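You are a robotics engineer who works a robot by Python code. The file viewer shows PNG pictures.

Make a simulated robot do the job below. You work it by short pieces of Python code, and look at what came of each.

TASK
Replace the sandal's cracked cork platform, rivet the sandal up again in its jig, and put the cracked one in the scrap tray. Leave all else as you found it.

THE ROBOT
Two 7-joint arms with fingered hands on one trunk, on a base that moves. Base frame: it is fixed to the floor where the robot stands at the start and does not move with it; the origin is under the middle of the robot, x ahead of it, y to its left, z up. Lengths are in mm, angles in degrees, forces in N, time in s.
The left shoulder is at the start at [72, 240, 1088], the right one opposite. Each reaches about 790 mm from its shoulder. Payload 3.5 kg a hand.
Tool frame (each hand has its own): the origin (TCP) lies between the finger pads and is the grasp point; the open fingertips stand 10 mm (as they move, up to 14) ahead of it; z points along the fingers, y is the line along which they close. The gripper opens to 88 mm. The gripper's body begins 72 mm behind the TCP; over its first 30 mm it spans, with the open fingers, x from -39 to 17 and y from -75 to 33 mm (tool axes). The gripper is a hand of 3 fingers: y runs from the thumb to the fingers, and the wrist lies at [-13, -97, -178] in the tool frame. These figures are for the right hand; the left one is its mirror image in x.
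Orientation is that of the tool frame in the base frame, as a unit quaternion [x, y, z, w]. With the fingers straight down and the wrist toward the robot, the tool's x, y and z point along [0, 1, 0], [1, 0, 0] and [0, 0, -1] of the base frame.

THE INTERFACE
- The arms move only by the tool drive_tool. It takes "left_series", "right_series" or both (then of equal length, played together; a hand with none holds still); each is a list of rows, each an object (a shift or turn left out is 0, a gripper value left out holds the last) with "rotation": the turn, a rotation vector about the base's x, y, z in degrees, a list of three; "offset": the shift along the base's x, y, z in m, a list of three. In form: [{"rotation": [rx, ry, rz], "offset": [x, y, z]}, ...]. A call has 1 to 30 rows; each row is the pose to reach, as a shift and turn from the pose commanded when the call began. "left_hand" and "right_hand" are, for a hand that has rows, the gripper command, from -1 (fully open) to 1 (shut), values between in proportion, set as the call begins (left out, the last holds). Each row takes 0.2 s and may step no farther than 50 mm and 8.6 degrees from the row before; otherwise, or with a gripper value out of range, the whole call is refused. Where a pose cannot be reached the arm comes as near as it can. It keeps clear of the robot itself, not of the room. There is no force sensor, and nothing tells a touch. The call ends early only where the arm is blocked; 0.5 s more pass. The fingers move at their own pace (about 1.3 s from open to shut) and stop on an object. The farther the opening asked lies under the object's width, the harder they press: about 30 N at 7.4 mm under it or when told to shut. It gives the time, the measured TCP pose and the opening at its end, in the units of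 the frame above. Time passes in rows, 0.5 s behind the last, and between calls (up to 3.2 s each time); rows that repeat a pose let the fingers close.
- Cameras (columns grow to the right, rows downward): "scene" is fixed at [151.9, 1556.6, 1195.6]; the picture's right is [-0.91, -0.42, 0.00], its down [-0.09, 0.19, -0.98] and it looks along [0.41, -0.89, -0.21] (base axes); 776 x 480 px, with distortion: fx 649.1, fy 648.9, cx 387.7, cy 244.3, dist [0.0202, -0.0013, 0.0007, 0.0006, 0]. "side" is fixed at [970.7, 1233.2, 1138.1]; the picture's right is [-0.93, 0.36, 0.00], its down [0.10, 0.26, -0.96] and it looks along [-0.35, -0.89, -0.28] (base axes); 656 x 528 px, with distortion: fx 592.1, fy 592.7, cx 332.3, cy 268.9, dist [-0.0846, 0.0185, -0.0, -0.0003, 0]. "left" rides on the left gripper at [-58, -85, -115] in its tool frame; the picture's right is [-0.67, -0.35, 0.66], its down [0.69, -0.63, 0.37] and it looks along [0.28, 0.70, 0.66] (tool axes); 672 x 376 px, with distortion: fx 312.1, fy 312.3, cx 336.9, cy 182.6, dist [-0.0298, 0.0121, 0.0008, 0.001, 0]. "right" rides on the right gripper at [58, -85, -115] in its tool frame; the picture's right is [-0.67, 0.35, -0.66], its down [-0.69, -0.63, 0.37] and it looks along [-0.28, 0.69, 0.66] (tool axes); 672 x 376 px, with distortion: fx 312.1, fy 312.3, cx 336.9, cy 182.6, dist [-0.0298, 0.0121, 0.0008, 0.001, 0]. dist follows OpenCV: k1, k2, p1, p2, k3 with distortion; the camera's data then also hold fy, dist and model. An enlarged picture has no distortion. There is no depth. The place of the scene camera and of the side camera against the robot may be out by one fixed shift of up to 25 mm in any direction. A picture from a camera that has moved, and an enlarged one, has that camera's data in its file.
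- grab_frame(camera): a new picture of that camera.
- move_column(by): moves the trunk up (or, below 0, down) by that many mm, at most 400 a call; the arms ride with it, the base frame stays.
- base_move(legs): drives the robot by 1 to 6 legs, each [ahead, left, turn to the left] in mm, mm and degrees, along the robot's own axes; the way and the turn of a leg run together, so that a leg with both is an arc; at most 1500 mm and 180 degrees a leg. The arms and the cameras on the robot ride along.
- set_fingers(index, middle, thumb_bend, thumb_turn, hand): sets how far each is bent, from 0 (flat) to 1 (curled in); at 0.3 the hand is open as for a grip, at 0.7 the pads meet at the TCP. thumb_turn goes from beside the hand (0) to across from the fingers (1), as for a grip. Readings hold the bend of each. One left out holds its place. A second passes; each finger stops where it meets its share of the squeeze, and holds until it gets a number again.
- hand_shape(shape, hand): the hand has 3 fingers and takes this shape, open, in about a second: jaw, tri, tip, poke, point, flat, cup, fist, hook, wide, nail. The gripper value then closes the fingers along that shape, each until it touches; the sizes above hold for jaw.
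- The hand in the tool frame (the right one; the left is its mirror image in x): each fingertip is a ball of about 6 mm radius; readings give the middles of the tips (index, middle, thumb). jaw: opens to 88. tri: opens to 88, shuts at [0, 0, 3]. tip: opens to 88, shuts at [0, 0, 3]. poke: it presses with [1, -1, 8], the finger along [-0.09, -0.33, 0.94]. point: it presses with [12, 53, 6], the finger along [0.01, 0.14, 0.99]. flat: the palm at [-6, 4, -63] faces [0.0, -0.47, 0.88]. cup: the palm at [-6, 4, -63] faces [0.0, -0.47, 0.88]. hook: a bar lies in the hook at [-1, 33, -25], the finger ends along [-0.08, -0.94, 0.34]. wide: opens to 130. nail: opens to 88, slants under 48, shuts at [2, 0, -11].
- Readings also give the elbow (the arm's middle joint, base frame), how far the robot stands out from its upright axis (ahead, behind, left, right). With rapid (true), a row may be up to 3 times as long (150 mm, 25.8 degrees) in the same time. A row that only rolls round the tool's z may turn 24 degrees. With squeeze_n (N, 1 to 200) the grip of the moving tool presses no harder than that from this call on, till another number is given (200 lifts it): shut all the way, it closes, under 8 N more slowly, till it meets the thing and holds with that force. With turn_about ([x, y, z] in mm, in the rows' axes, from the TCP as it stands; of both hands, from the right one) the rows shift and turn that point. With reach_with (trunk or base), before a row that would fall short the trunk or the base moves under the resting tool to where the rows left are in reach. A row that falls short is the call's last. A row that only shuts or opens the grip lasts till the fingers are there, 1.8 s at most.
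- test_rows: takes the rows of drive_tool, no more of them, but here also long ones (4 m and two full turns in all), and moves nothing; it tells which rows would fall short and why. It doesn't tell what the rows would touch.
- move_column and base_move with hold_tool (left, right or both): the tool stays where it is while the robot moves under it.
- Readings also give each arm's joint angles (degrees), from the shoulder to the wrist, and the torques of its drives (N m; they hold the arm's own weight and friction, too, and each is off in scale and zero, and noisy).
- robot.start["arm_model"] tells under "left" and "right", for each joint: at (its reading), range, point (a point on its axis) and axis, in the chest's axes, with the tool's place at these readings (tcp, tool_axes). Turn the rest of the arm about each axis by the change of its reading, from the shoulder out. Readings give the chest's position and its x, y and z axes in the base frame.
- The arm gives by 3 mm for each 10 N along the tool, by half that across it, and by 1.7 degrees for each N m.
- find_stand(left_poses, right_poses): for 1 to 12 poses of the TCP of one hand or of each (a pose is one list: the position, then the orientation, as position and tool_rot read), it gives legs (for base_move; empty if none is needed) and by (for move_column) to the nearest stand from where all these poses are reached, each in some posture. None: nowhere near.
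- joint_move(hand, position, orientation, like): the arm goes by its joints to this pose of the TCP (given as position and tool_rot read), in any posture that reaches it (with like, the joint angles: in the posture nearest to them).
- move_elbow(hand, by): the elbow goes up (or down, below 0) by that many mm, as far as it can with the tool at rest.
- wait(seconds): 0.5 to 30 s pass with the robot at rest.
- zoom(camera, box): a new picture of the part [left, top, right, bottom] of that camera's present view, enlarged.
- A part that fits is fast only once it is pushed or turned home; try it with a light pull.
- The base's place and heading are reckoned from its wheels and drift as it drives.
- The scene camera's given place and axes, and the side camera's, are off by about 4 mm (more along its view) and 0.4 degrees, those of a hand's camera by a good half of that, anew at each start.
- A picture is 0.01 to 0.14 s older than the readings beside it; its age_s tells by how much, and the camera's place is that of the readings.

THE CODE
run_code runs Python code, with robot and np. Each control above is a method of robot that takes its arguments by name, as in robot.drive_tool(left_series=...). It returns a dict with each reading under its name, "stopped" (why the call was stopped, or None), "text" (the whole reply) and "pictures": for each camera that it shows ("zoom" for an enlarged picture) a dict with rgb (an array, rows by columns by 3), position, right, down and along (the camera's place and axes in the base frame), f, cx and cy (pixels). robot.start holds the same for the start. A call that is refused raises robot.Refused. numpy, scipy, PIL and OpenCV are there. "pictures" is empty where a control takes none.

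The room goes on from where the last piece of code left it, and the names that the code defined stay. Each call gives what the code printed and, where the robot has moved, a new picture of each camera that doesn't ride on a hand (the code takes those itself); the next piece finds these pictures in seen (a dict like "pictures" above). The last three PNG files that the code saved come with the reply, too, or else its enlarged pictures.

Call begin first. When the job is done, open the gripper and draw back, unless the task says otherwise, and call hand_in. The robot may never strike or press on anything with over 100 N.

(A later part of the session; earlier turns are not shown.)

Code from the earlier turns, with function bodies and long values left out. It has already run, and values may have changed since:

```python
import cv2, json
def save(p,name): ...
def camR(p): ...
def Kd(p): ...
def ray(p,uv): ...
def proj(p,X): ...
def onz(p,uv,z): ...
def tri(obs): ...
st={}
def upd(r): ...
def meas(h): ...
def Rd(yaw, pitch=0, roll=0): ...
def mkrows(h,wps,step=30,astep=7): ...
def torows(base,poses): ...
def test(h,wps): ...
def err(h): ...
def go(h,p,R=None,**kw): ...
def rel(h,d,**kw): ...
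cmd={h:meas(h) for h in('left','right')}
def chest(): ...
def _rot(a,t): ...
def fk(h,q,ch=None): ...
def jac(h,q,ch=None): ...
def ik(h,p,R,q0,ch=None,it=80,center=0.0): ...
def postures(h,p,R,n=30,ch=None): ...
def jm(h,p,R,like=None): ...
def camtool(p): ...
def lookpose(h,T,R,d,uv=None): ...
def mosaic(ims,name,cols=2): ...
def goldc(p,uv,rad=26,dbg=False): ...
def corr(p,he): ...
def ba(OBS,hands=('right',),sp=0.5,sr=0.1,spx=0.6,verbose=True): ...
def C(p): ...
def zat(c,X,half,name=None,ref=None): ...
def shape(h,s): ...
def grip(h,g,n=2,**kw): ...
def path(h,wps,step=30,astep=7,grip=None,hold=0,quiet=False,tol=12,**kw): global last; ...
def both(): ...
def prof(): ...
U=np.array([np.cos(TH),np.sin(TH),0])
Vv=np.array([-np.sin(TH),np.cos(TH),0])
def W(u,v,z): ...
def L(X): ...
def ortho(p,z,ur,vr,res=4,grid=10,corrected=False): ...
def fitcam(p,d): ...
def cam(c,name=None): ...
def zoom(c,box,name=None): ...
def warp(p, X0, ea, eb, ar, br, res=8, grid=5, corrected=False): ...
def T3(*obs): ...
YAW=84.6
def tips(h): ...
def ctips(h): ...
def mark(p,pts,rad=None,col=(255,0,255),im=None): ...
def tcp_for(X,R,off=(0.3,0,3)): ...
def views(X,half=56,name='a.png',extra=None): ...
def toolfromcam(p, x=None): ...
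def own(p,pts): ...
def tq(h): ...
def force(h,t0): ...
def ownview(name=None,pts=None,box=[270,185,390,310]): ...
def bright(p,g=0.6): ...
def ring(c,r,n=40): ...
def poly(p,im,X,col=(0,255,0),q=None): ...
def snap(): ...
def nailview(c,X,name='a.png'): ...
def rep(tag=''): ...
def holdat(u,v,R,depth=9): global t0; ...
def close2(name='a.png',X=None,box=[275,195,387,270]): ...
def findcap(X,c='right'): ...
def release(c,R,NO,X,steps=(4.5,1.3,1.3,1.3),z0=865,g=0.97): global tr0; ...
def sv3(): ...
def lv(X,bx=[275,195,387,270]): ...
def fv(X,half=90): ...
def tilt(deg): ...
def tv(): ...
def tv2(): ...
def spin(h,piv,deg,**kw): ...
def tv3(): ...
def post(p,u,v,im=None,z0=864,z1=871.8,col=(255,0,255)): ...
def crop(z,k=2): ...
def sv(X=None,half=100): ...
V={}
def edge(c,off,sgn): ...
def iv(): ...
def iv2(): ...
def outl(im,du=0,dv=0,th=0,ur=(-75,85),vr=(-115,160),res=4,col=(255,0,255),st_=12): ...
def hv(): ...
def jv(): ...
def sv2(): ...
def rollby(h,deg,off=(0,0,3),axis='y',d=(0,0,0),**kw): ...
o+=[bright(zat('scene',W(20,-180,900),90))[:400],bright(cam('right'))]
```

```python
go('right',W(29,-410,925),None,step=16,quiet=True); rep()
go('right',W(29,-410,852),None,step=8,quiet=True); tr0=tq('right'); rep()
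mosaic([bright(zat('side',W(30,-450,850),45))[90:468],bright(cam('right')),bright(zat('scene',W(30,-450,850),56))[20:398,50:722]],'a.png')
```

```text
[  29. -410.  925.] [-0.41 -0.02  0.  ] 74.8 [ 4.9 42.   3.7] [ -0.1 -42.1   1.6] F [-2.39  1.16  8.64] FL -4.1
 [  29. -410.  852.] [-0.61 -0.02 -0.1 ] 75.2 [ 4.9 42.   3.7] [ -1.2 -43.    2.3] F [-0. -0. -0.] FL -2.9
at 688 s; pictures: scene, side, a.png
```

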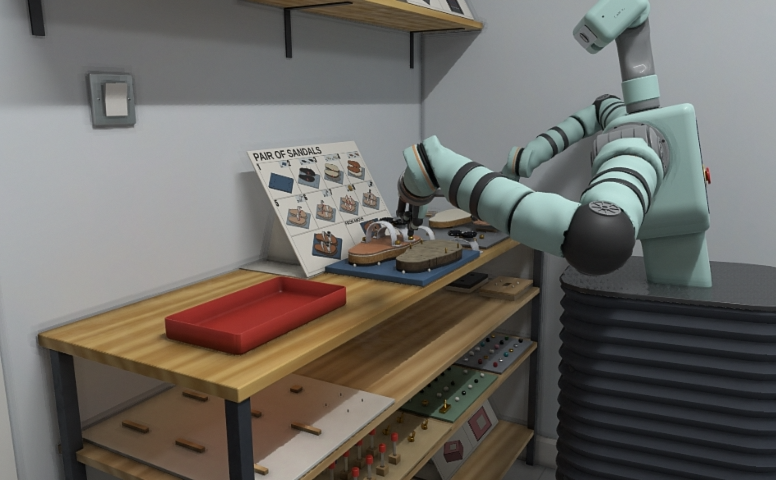

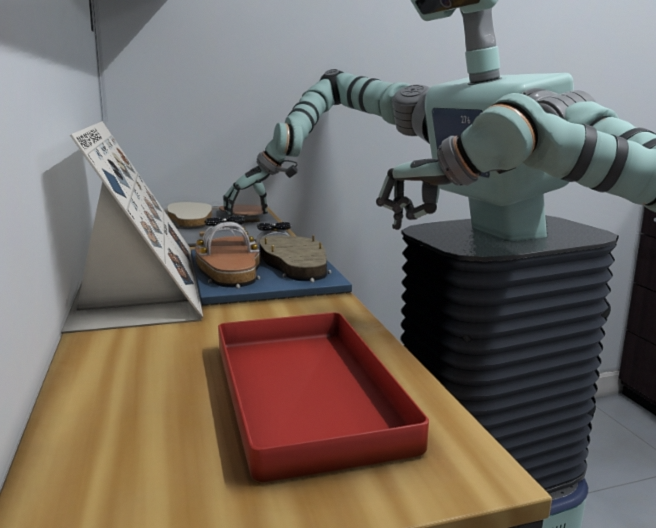

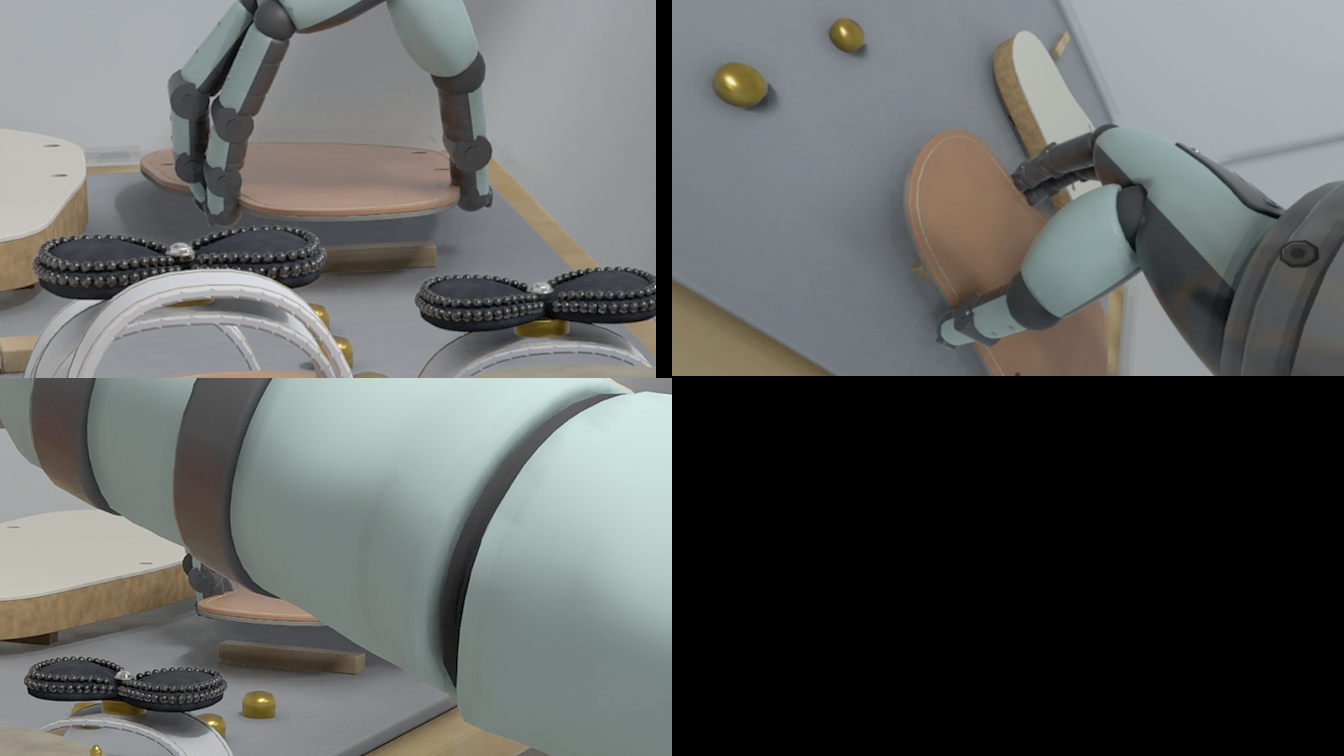

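```python
go('right',W(29,-410,839.3),None,step=2.5,quiet=True); rep()
o=[bright(zat('side',W(30,-450,850),45))[90:468],bright(cam('right'))]
grip('right',-1,n=4,squeeze_n=10); o+=[bright(zat('side',W(30,-450,850),45))[90:468],bright(cam('right'))]
rel('right',[0,0,50],step=6,quiet=True)
go('right',W(60,-470,990),Rd(6.6),step=15,quiet=True); V['m1']=cam('right')
mosaic(o,'a.png'); save(bright(ortho(V['m1'],838.7,(-50,130),(-610,-330),res=3.5)),'b.png')
```

```text
[  29.  -410.   839.3] [ 0.69  1.38 -0.2 ] 74.9 [ 4.9 42.   3.7] [  0.4 -43.2   2.1] F [-1.07 -0.25  2.46] FL -2.9
right grip -1 w 80.0 [[4.1, 48.9, 1.7], [-9.3, 49.8, 3.7], [-0.5, -50.4, 1.2]] [0.31, 0.3, 0.35, 0.97]
at 701 s; pictures: scene, side, a.png, b.png
```

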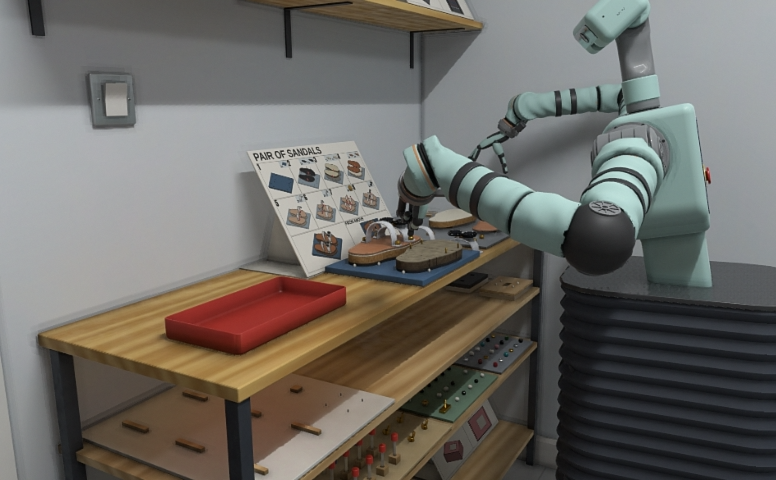

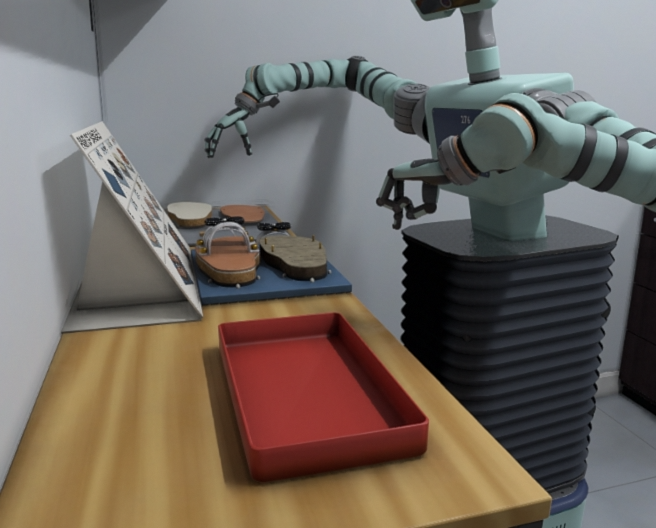

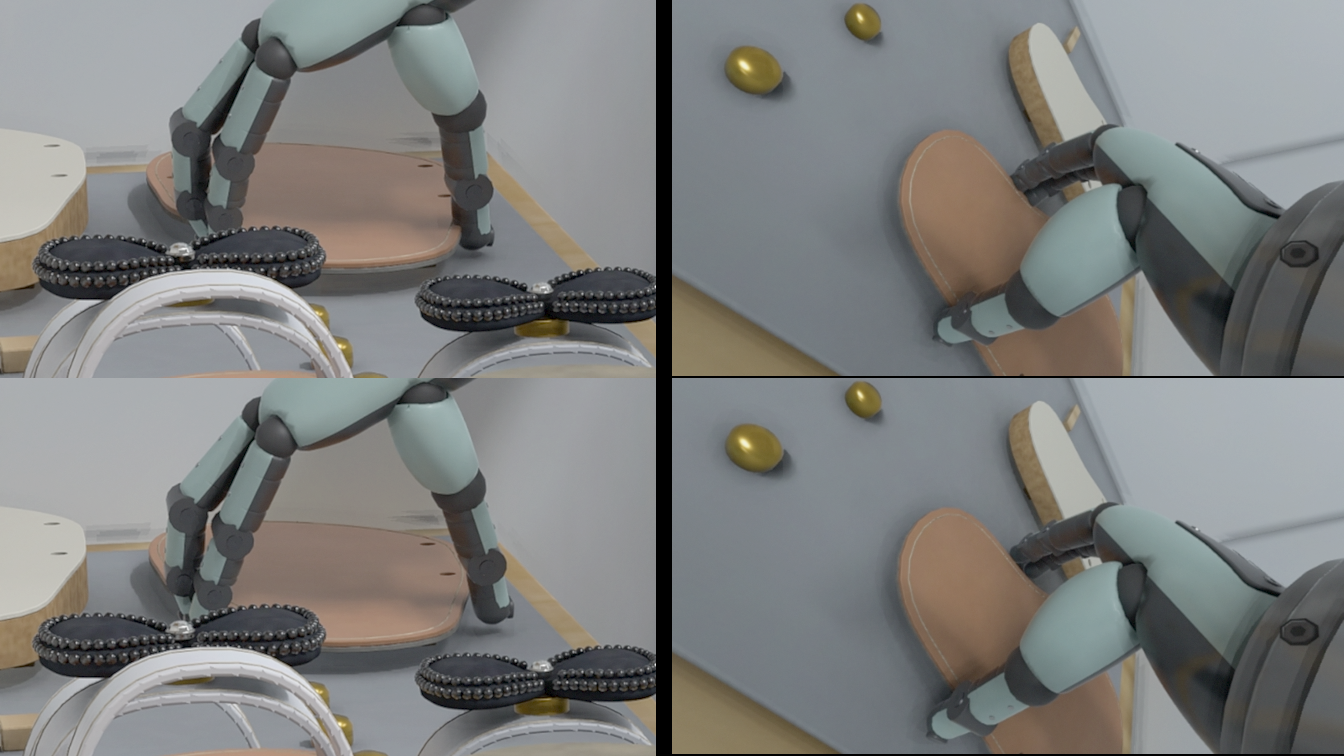

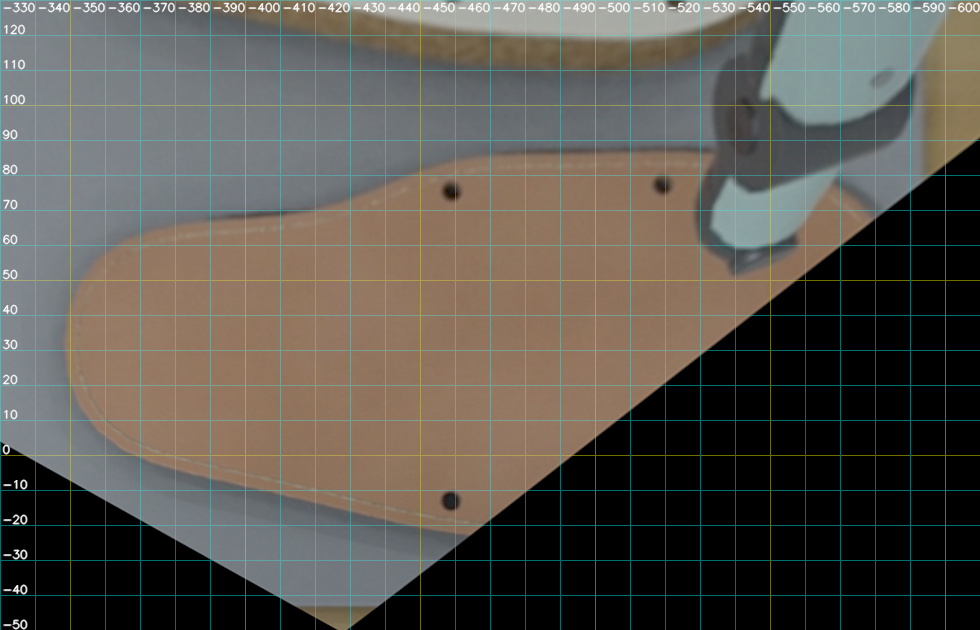

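```python
print(st['left_joint angles'], cmd['left'][0])
RJ=Rd(-7.4,-0.8)
print(test('left',[(np.array([680,620,1000.]),Rd(-25,-10)),(np.array([750,700,1010.]),RJ),(W(-2,74,960),RJ),(W(-2,74,853),RJ),(W(-2,74,853),Rd(-7.4,-0.8,-14)),(W(-2,74,930),Rd(-7.4,-0.8,-14)),(np.array([790,740,930.]),Rd(-7.4,-0.8,-14)),(np.array([790,740,835.]),Rd(-7.4,-0.8,-14))]))
go('left',np.array([680,620,1000.]),Rd(-25,-10),step=20,astep=5,quiet=True)
go('left',np.array([750,720,1010.]),RJ,step=20,astep=5); shape('left','jaw')
V['t1']=cam('left'); save(bright(cv2.resize(V['t1']['rgb'],None,fx=2,fy=2,interpolation=cv2.INTER_CUBIC)),'a.png')
```

```text
[-1.7, 74.4, 24.3, 121.9, 125.5, -64.3, -12.4] [600.56 517.77 955.32]
every row is in reach
left fingertips at the last pose, as now bent (base frame): [[787.0, 738.0, 835.0], [789.0, 757.0, 872.0], [787.0, 744.0, 869.0]]
left at [ 749.5  719.5 1009.3] err [-0.5 -0.5 -0.7] [-0.26  0.17 -0.14] w 0.0
jaw [[-3.4, 43.8, 4.0], [9.4, 46.9, 3.0], [0.5, -46.5, 2.1]] 79.1 [0.34, 0.33, 0.37, 0.98]
at 708 s; pictures: scene, side, a.png
```

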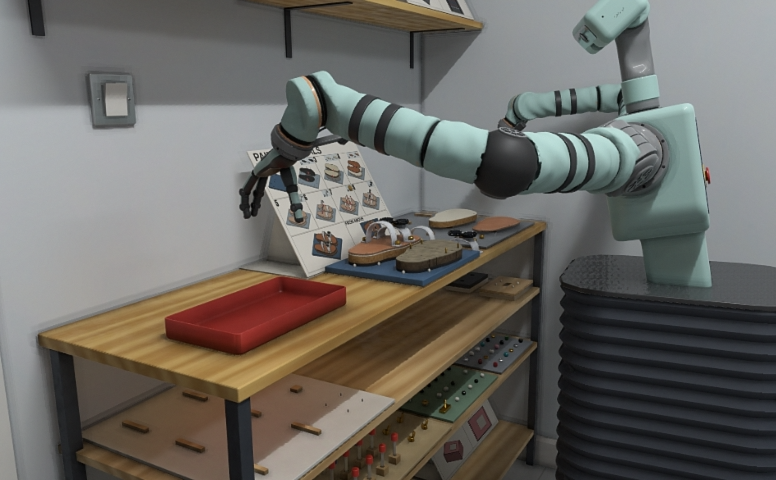

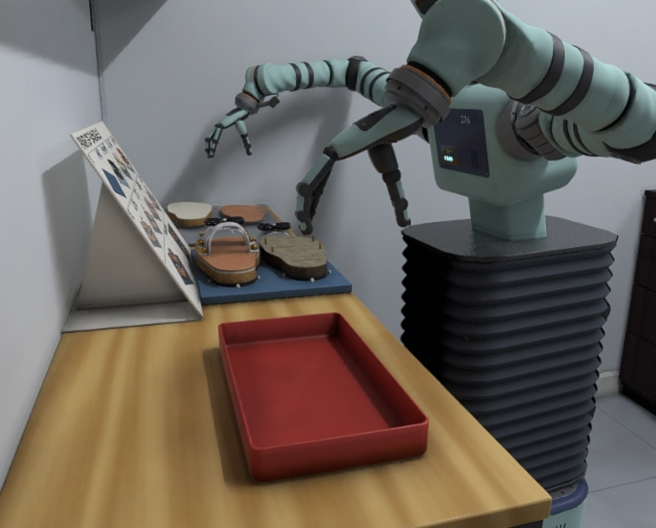

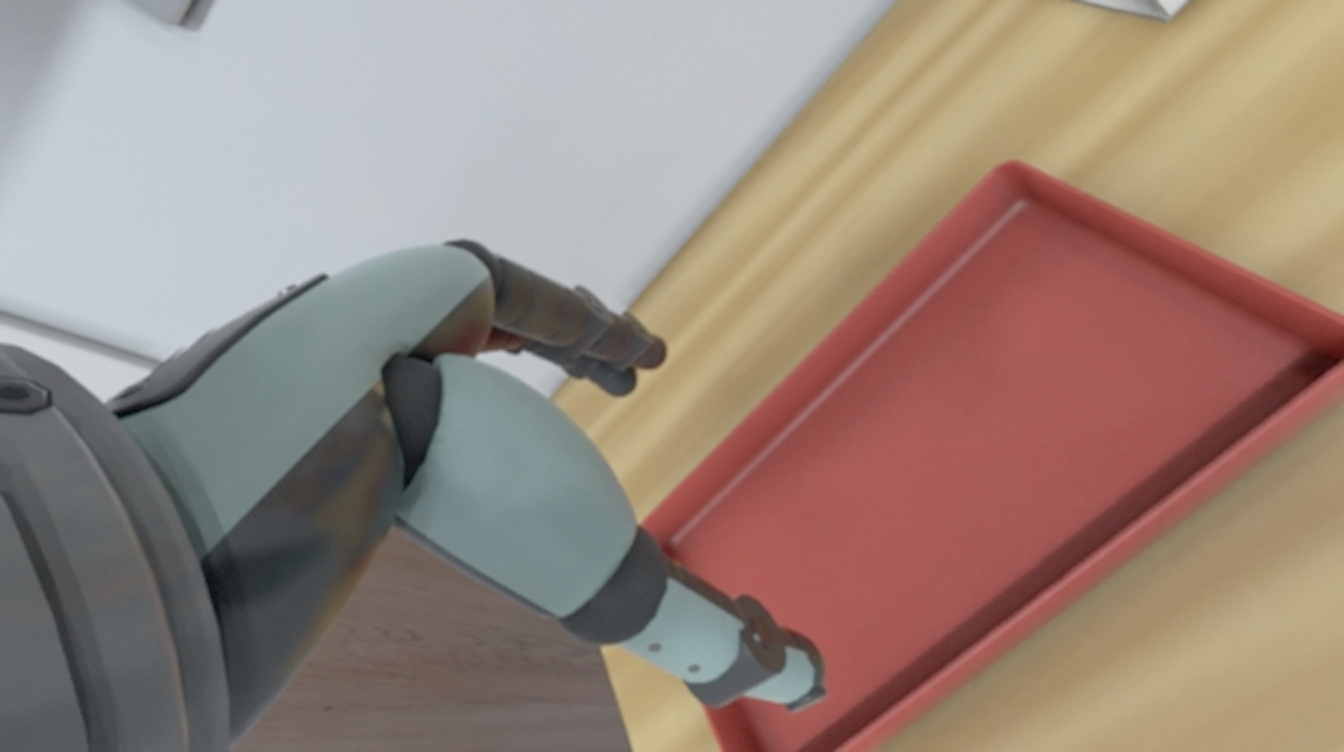

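```python
a=bright(ortho(V['t1'],822,(-30,200),(290,650),res=2.4,grid=10)); b=bright(ortho(V['t1'],850,(-30,200),(290,650),res=2.4,grid=10))
mosaic([a,b],'a.png',1)
go('left',W(30,250,1000),RJ,step=20,quiet=True); go('left',W(10,110,990),RJ,step=20); V['p1']=cam('left')
save(outl(bright(ortho(V['p1'],860.3,(-75,85),(-115,160),res=4)),-0.5,-1),'b.png'); print(st['left_joint angles'])
```

```text
left at [681.2 337.4 988.4] err [-0.03  0.1  -1.6 ] [ 0.06  0.15 -0.14] w 85.8
[81.8, 62.5, -48.6, 123.2, 96.4, -108.9, 101.8]
at 717 s; pictures: scene, side, a.png, b.png
```

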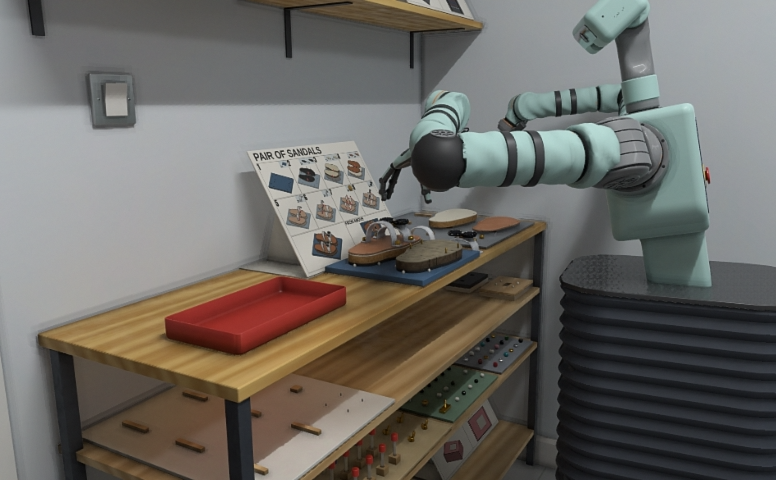

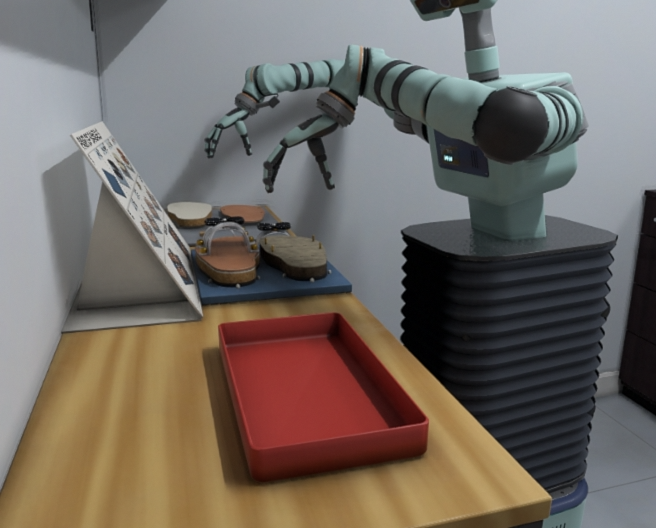

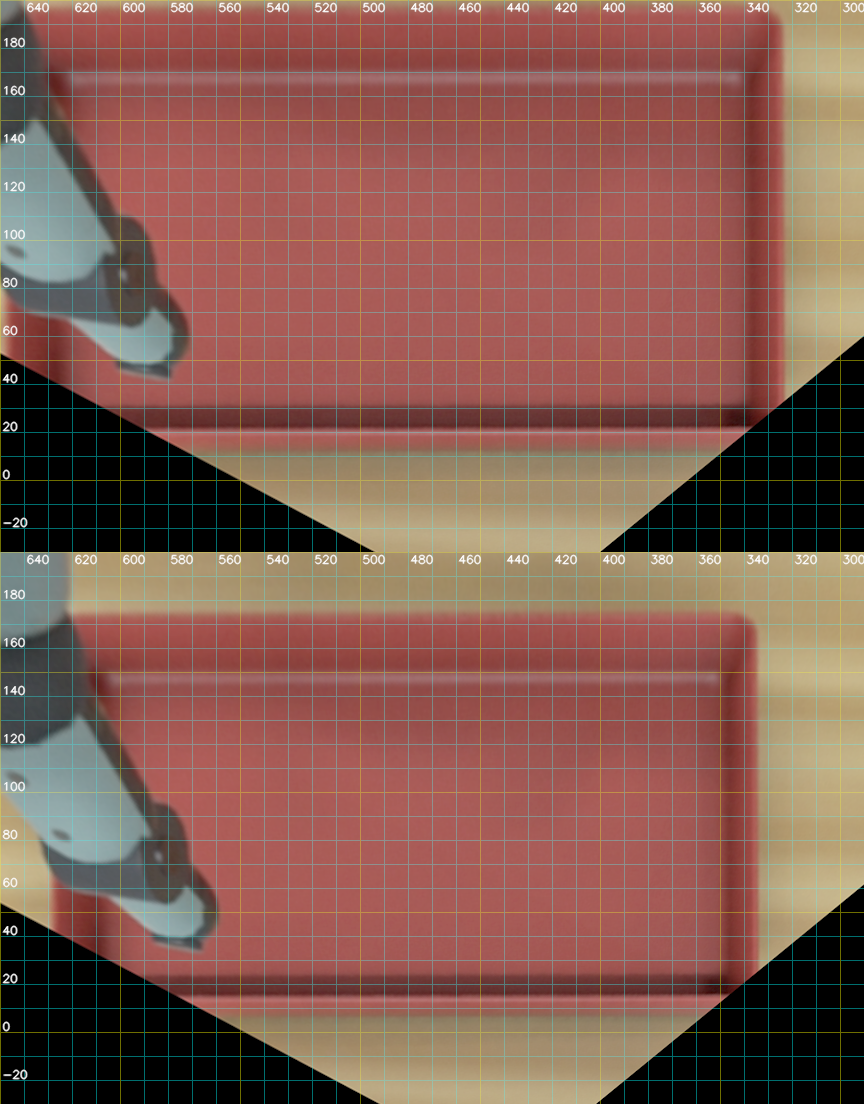

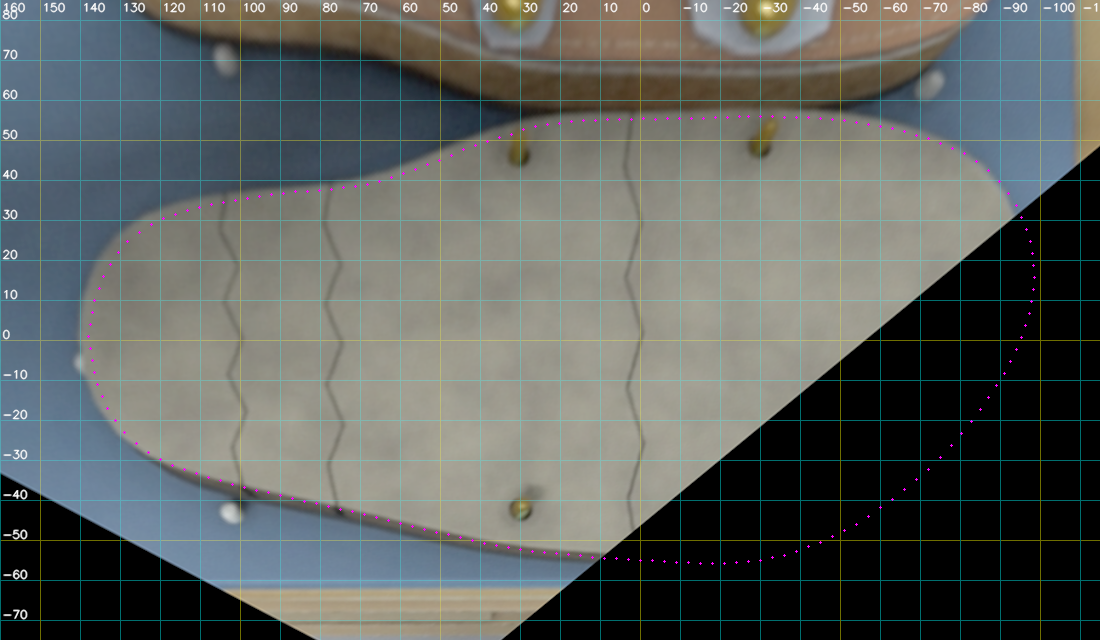

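```python
go('right',W(30,-330,980),Rd(45),step=20,astep=5,quiet=True)
go('right',W(-25,-140,925),Rd(YAW,-15),step=20,astep=5,quiet=True)
shape('left','wide'); grip('left',-0.55,n=3,squeeze_n=8)
go('left',W(-1.5,72,900),RJ,step=12,quiet=True); go('left',W(-1.5,72,872),RJ,step=6,quiet=True)
print(np.array([L(t) for t in tips('left')]))
def pv_(): return [bright(zat('side',W(0,55,865),56))[90:468],bright(zat('right',W(-20,0,855),110))]
mosaic(pv_()+[bright(cam('left')),bright(cam('right'))],'a.png')
```

```text
wide [[-5.1, 68.9, -8.7], [9.6, 68.9, -8.6], [0.2, -69.8, -11.3]] 119.0 [0.12, 0.17, 0.0, 1.0]
left grip -0.55 w 100.4 [[-4.9, 55.5, -1.1], [9.3, 56.9, 0.6], [0.1, -54.8, -2.8]] [0.26, 0.26, 0.02, 0.99]
[[ 53.01  65.41 871.82]
 [ 54.96  79.55 870.15]
 [-59.65  74.22 872.45]]
at 732 s; pictures: scene, side, a.png
```

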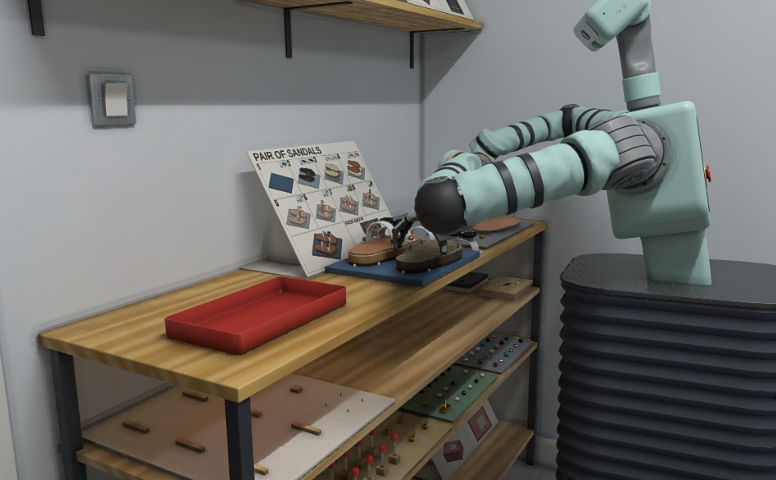

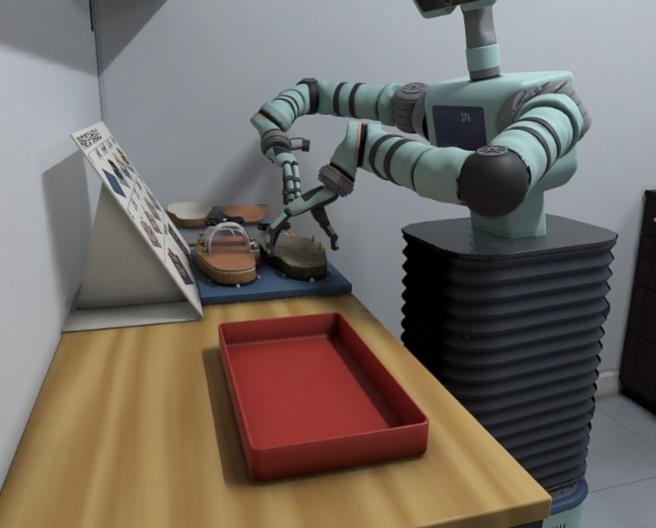

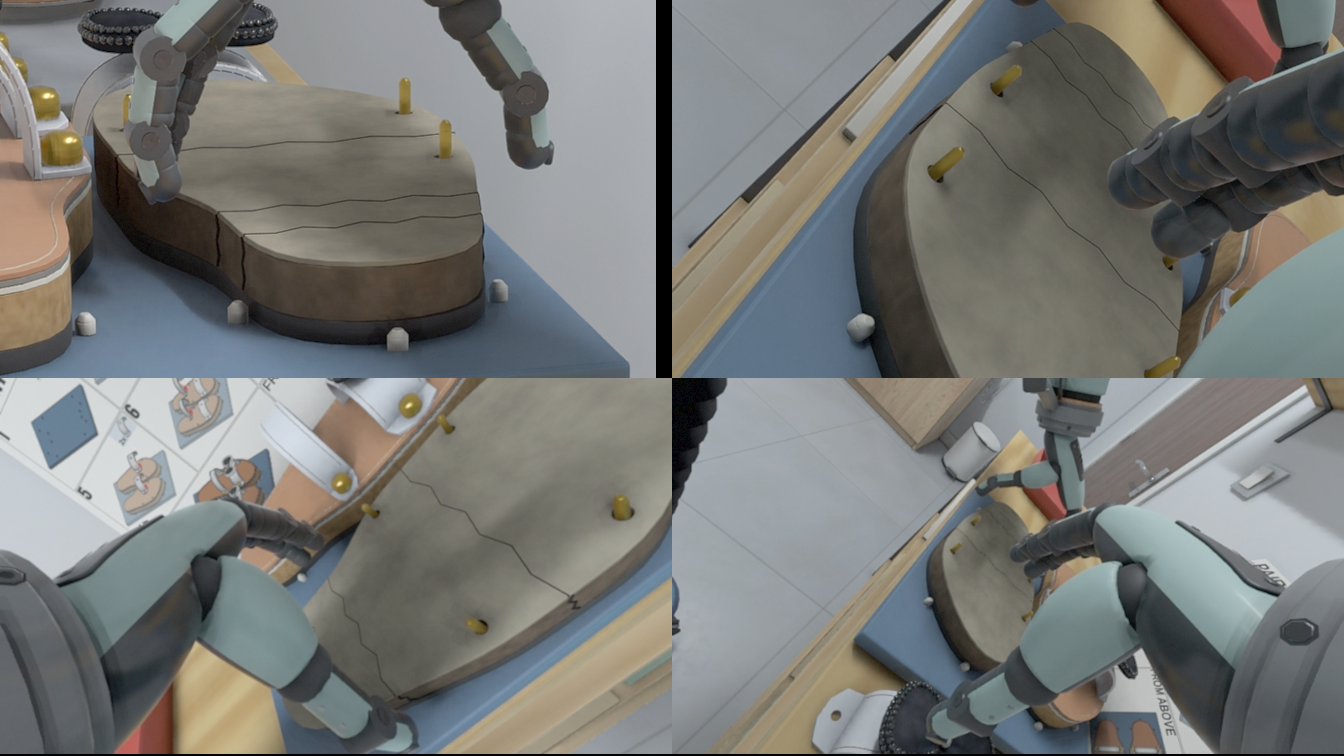

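```python
go('left',W(-1.0,72,856),RJ,step=3,quiet=True); t0=tq('left')
def repl(tag=''):
    print(tag,L(cmd['left'][0]),err('left')[0],st['left_gripper_width'],'F',force('left',t0),np.array([L(t) for t in tips('left')]).round(1).tolist())
grip('left',0.0,n=6,squeeze_n=8); repl()
def pv2(): return [bright(zat('side',W(0,55,865),56))[90:468],bright(zoom('left',[350,20,672,290]))]
o=pv2()
grip('left',0.0,n=3,squeeze_n=22); repl(); o+=pv2(); mosaic(o,'a.png')
```

```text
left grip 0.0 w 77.7 [[-3.9, 45.7, 3.7], [8.9, 41.2, 3.3], [1.3, -48.9, 2.5]] [0.33, 0.38, 0.34, 0.98]
 [ -1.  72. 856.] [0.69 0.99 1.2 ] 77.7 F [2.16 0.   2.41] [[45.2, 67.6, 854.2], [41.1, 80.6, 854.5], [-49.2, 76.0, 853.9]]
left grip 0.0 w 75.7 [[-5.2, 43.0, 3.1], [8.9, 41.2, 3.3], [0.9, -46.6, 1.3]] [0.36, 0.38, 0.34, 0.98]
 [ -1.  72. 856.] [ 0.49  0.99 -0.1 ] 75.7 F [-1.62  2.48  2.31] [[42.2, 66.4, 853.0], [40.9, 80.5, 852.8], [-47.1, 75.5, 854.3]]
at 740 s; pictures: scene, side, a.png
```

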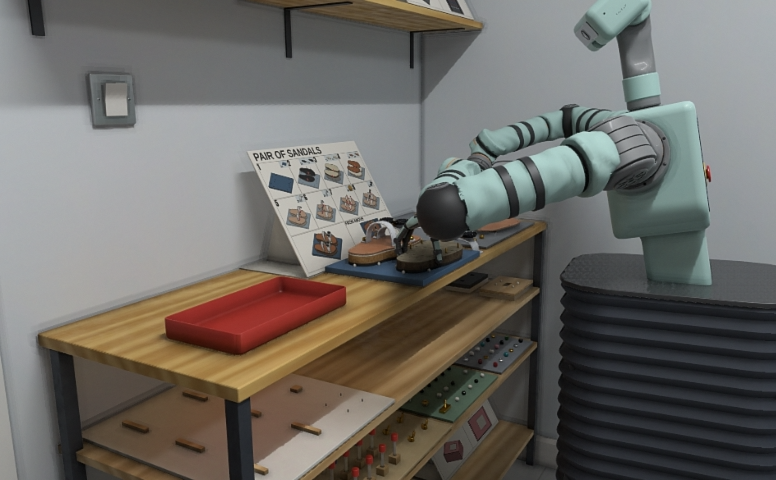

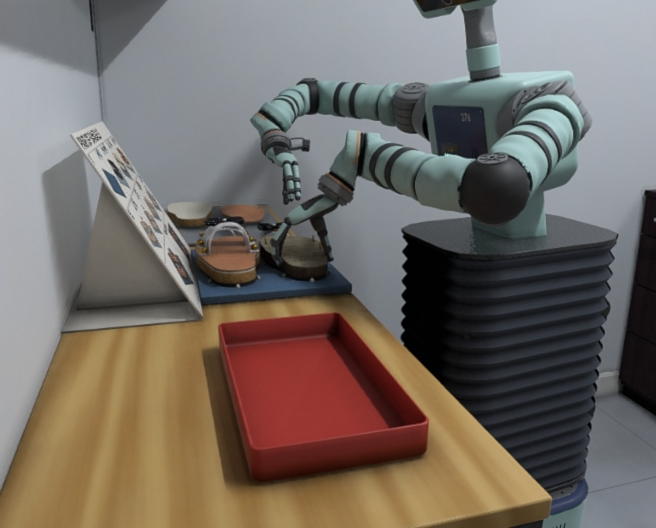

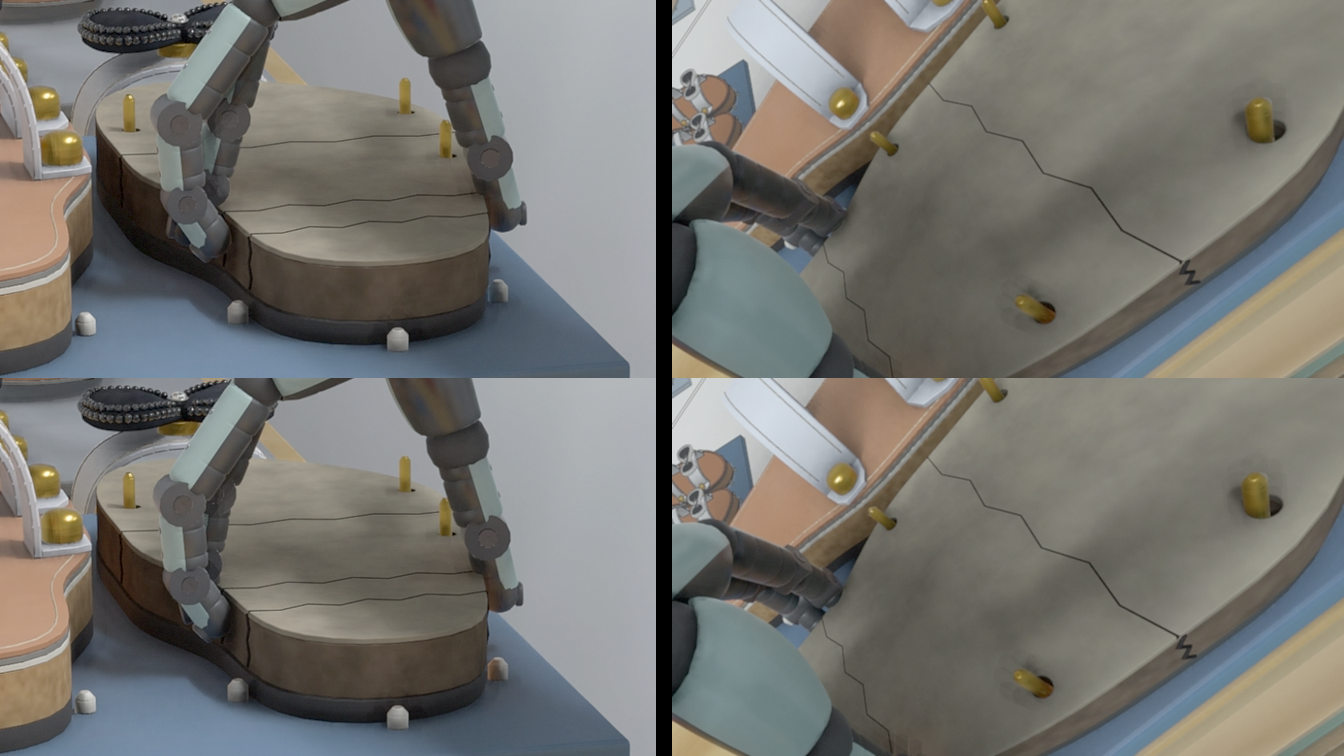

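```python
rel('left',1.2*U+1.6*Vv,step=1,quiet=True); repl(); o=pv2()
rollby('left',-3,astep=1,step=1,d=(0,0,3),quiet=True); repl(); o+=pv2()
o+=[bright(zat('right',W(-20,-30,850),100))]
mosaic(o,'a.png')
```

```text
[  0.2  73.6 856. ] [-1.05  0.11  0.5 ] 75.4 F [-0.28 -2.01  0.39] [[41.9, 66.8, 853.8], [40.5, 81.2, 852.5], [-48.0, 75.3, 853.8]]
 [  0.21  73.76 859.  ] [-0.97  0.36 -0.1 ] 75.5 F [-0.64  0.48 -0.71] [[42.0, 67.1, 856.7], [41.2, 82.3, 854.7], [-47.9, 75.6, 855.9]]
at 747 s; pictures: scene, side, a.png
```

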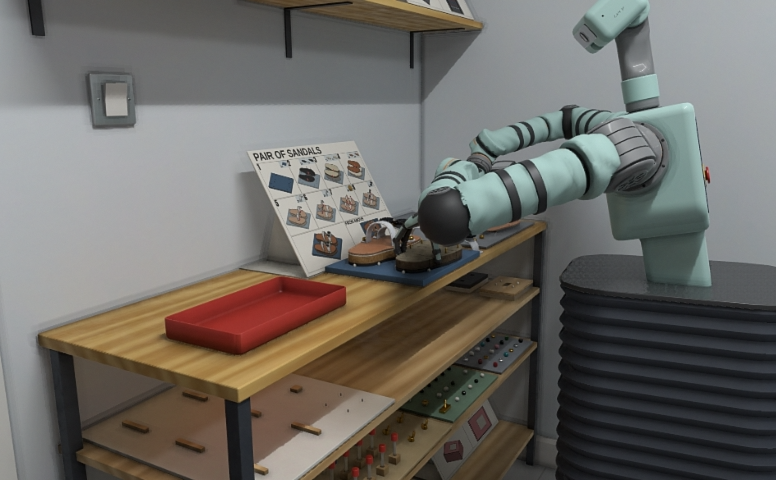

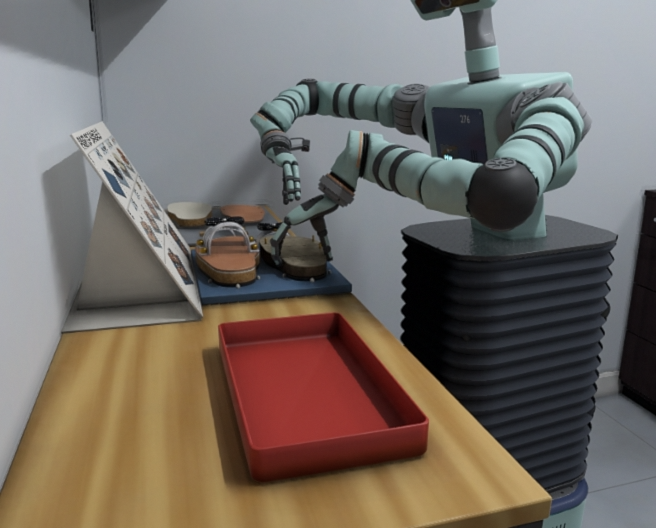

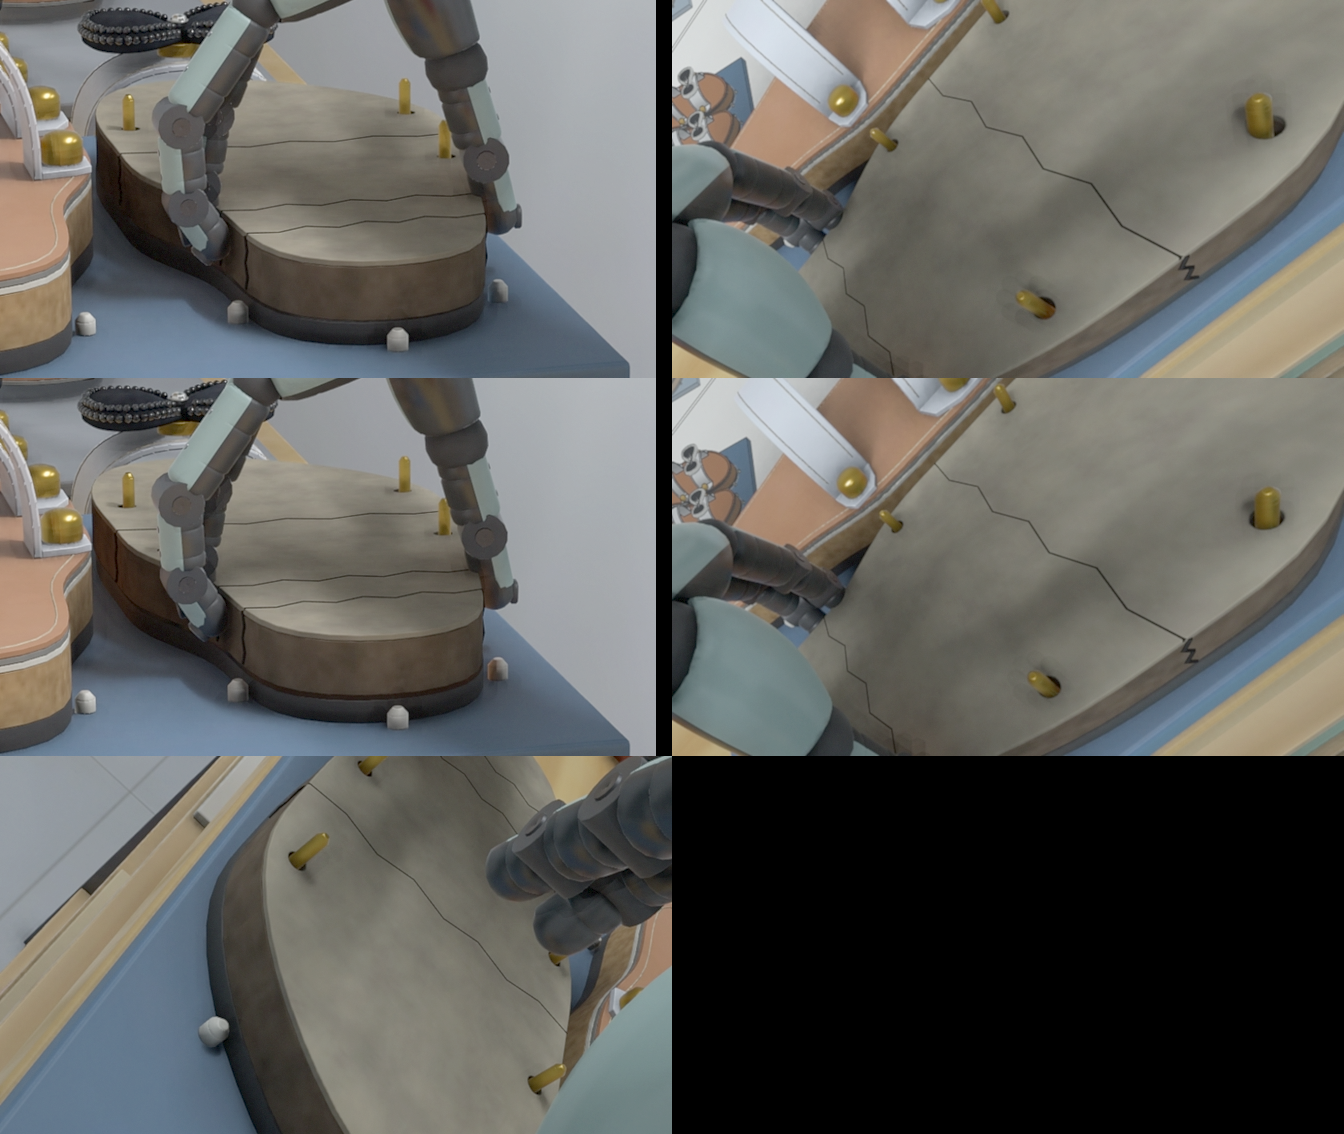

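```python
def pv3(): return [bright(zat('side',W(0,55,865),56))[90:468],bright(zat('right',W(-20,-40,850),100))]
o=[]
for k in range(2):
    rollby('left',-2.5,astep=1,step=1,d=(0,0,2.5),quiet=True); repl(); o+=pv3()
mosaic(o,'a.png')
```

```text
[  0.21  73.89 861.49] [ 0.21  0.83 -0.39] 75.8 F [ 1.56 -2.17 -1.81] [[43.2, 67.7, 859.2], [41.9, 81.9, 857.1], [-46.6, 77.5, 858.0]]
 [  0.21  74.02 863.97] [-0.41  0.4  -0.77] 75.7 F [ 0.72 -1.1  -1.24] [[41.7, 68.5, 861.2], [41.4, 81.8, 858.5], [-47.0, 76.1, 860.3]]
at 753 s; pictures: scene, side, a.png
```

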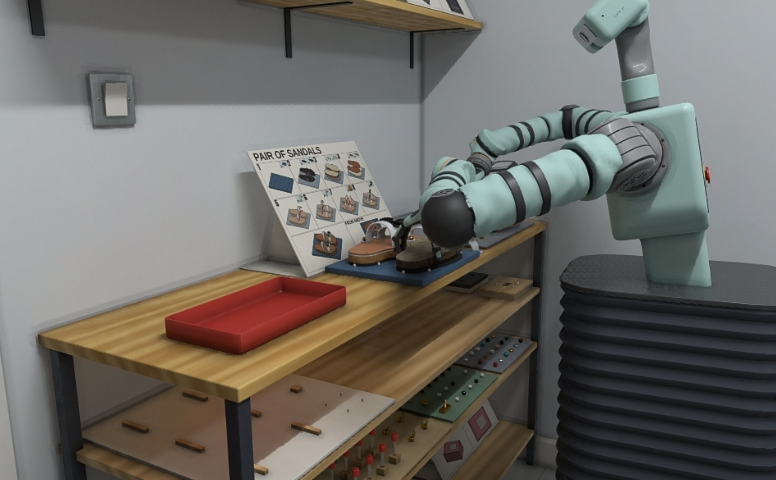

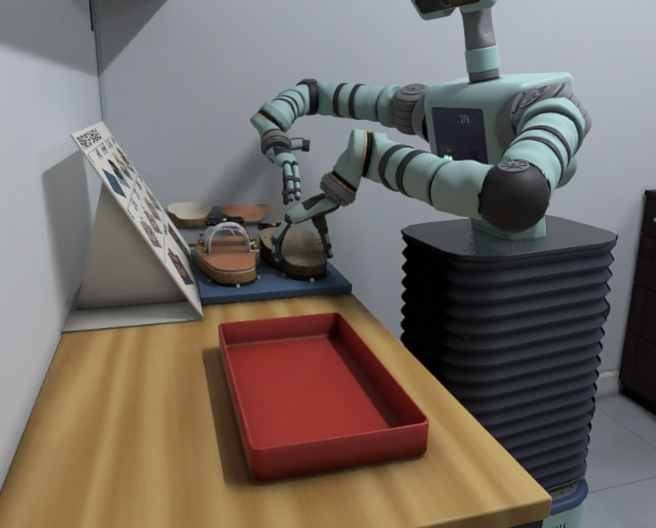

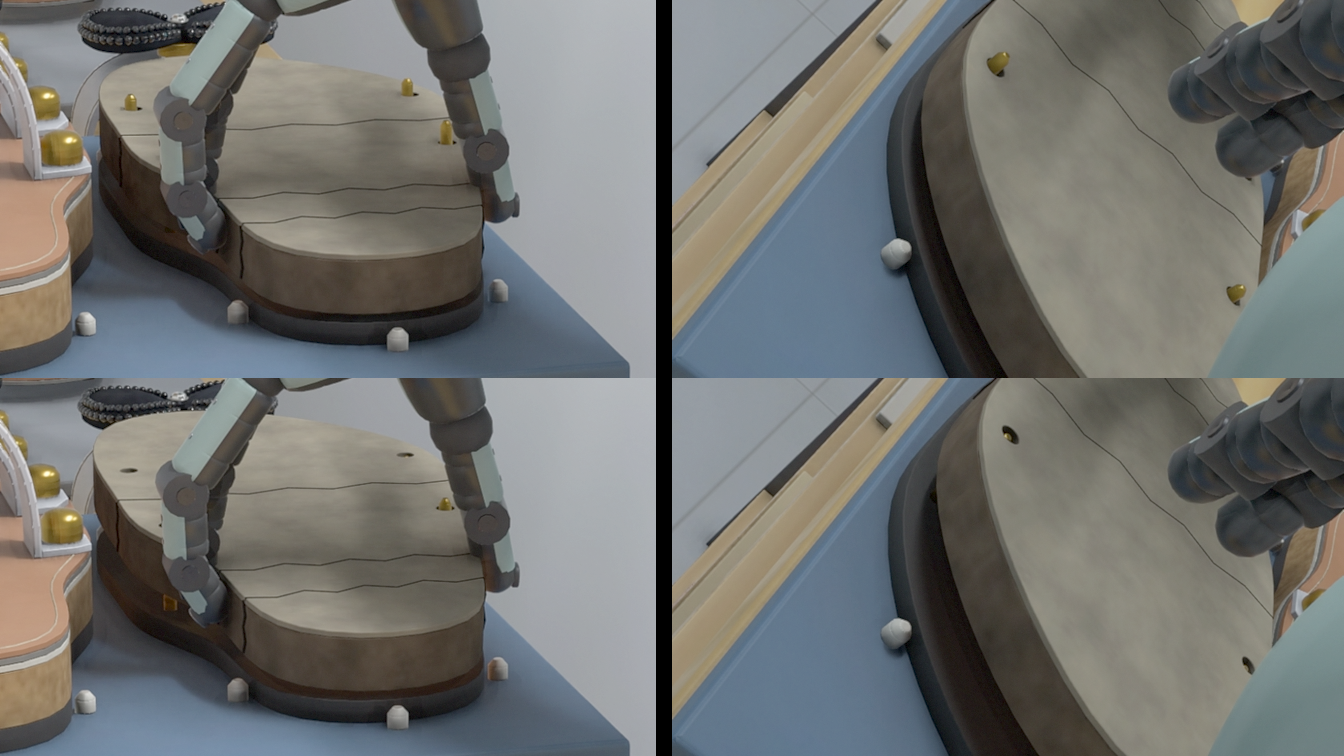

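```python
o=[]
rollby('left',3,astep=1,step=1,d=(0,0,5),quiet=True); repl(); o+=pv3()
rel('left',[0,0,8],step=1.5,quiet=True); repl(); o+=pv3()
mosaic(o,'a.png')
```

```text
[  0.21  73.86 868.99] [-0.49 -0.64 -1.09] 76.7 F [-1.47  0.4  -0.42] [[43.5, 66.6, 865.1], [41.6, 80.3, 864.0], [-46.8, 75.6, 865.1]]
 [  0.21  73.86 876.99] [-0.09 -0.14 -1.09] 76.3 F [-0.17 -1.38 -1.83] [[43.9, 67.1, 873.1], [42.0, 80.7, 872.1], [-46.7, 75.6, 873.7]]
at 760 s; pictures: scene, side, a.png
```

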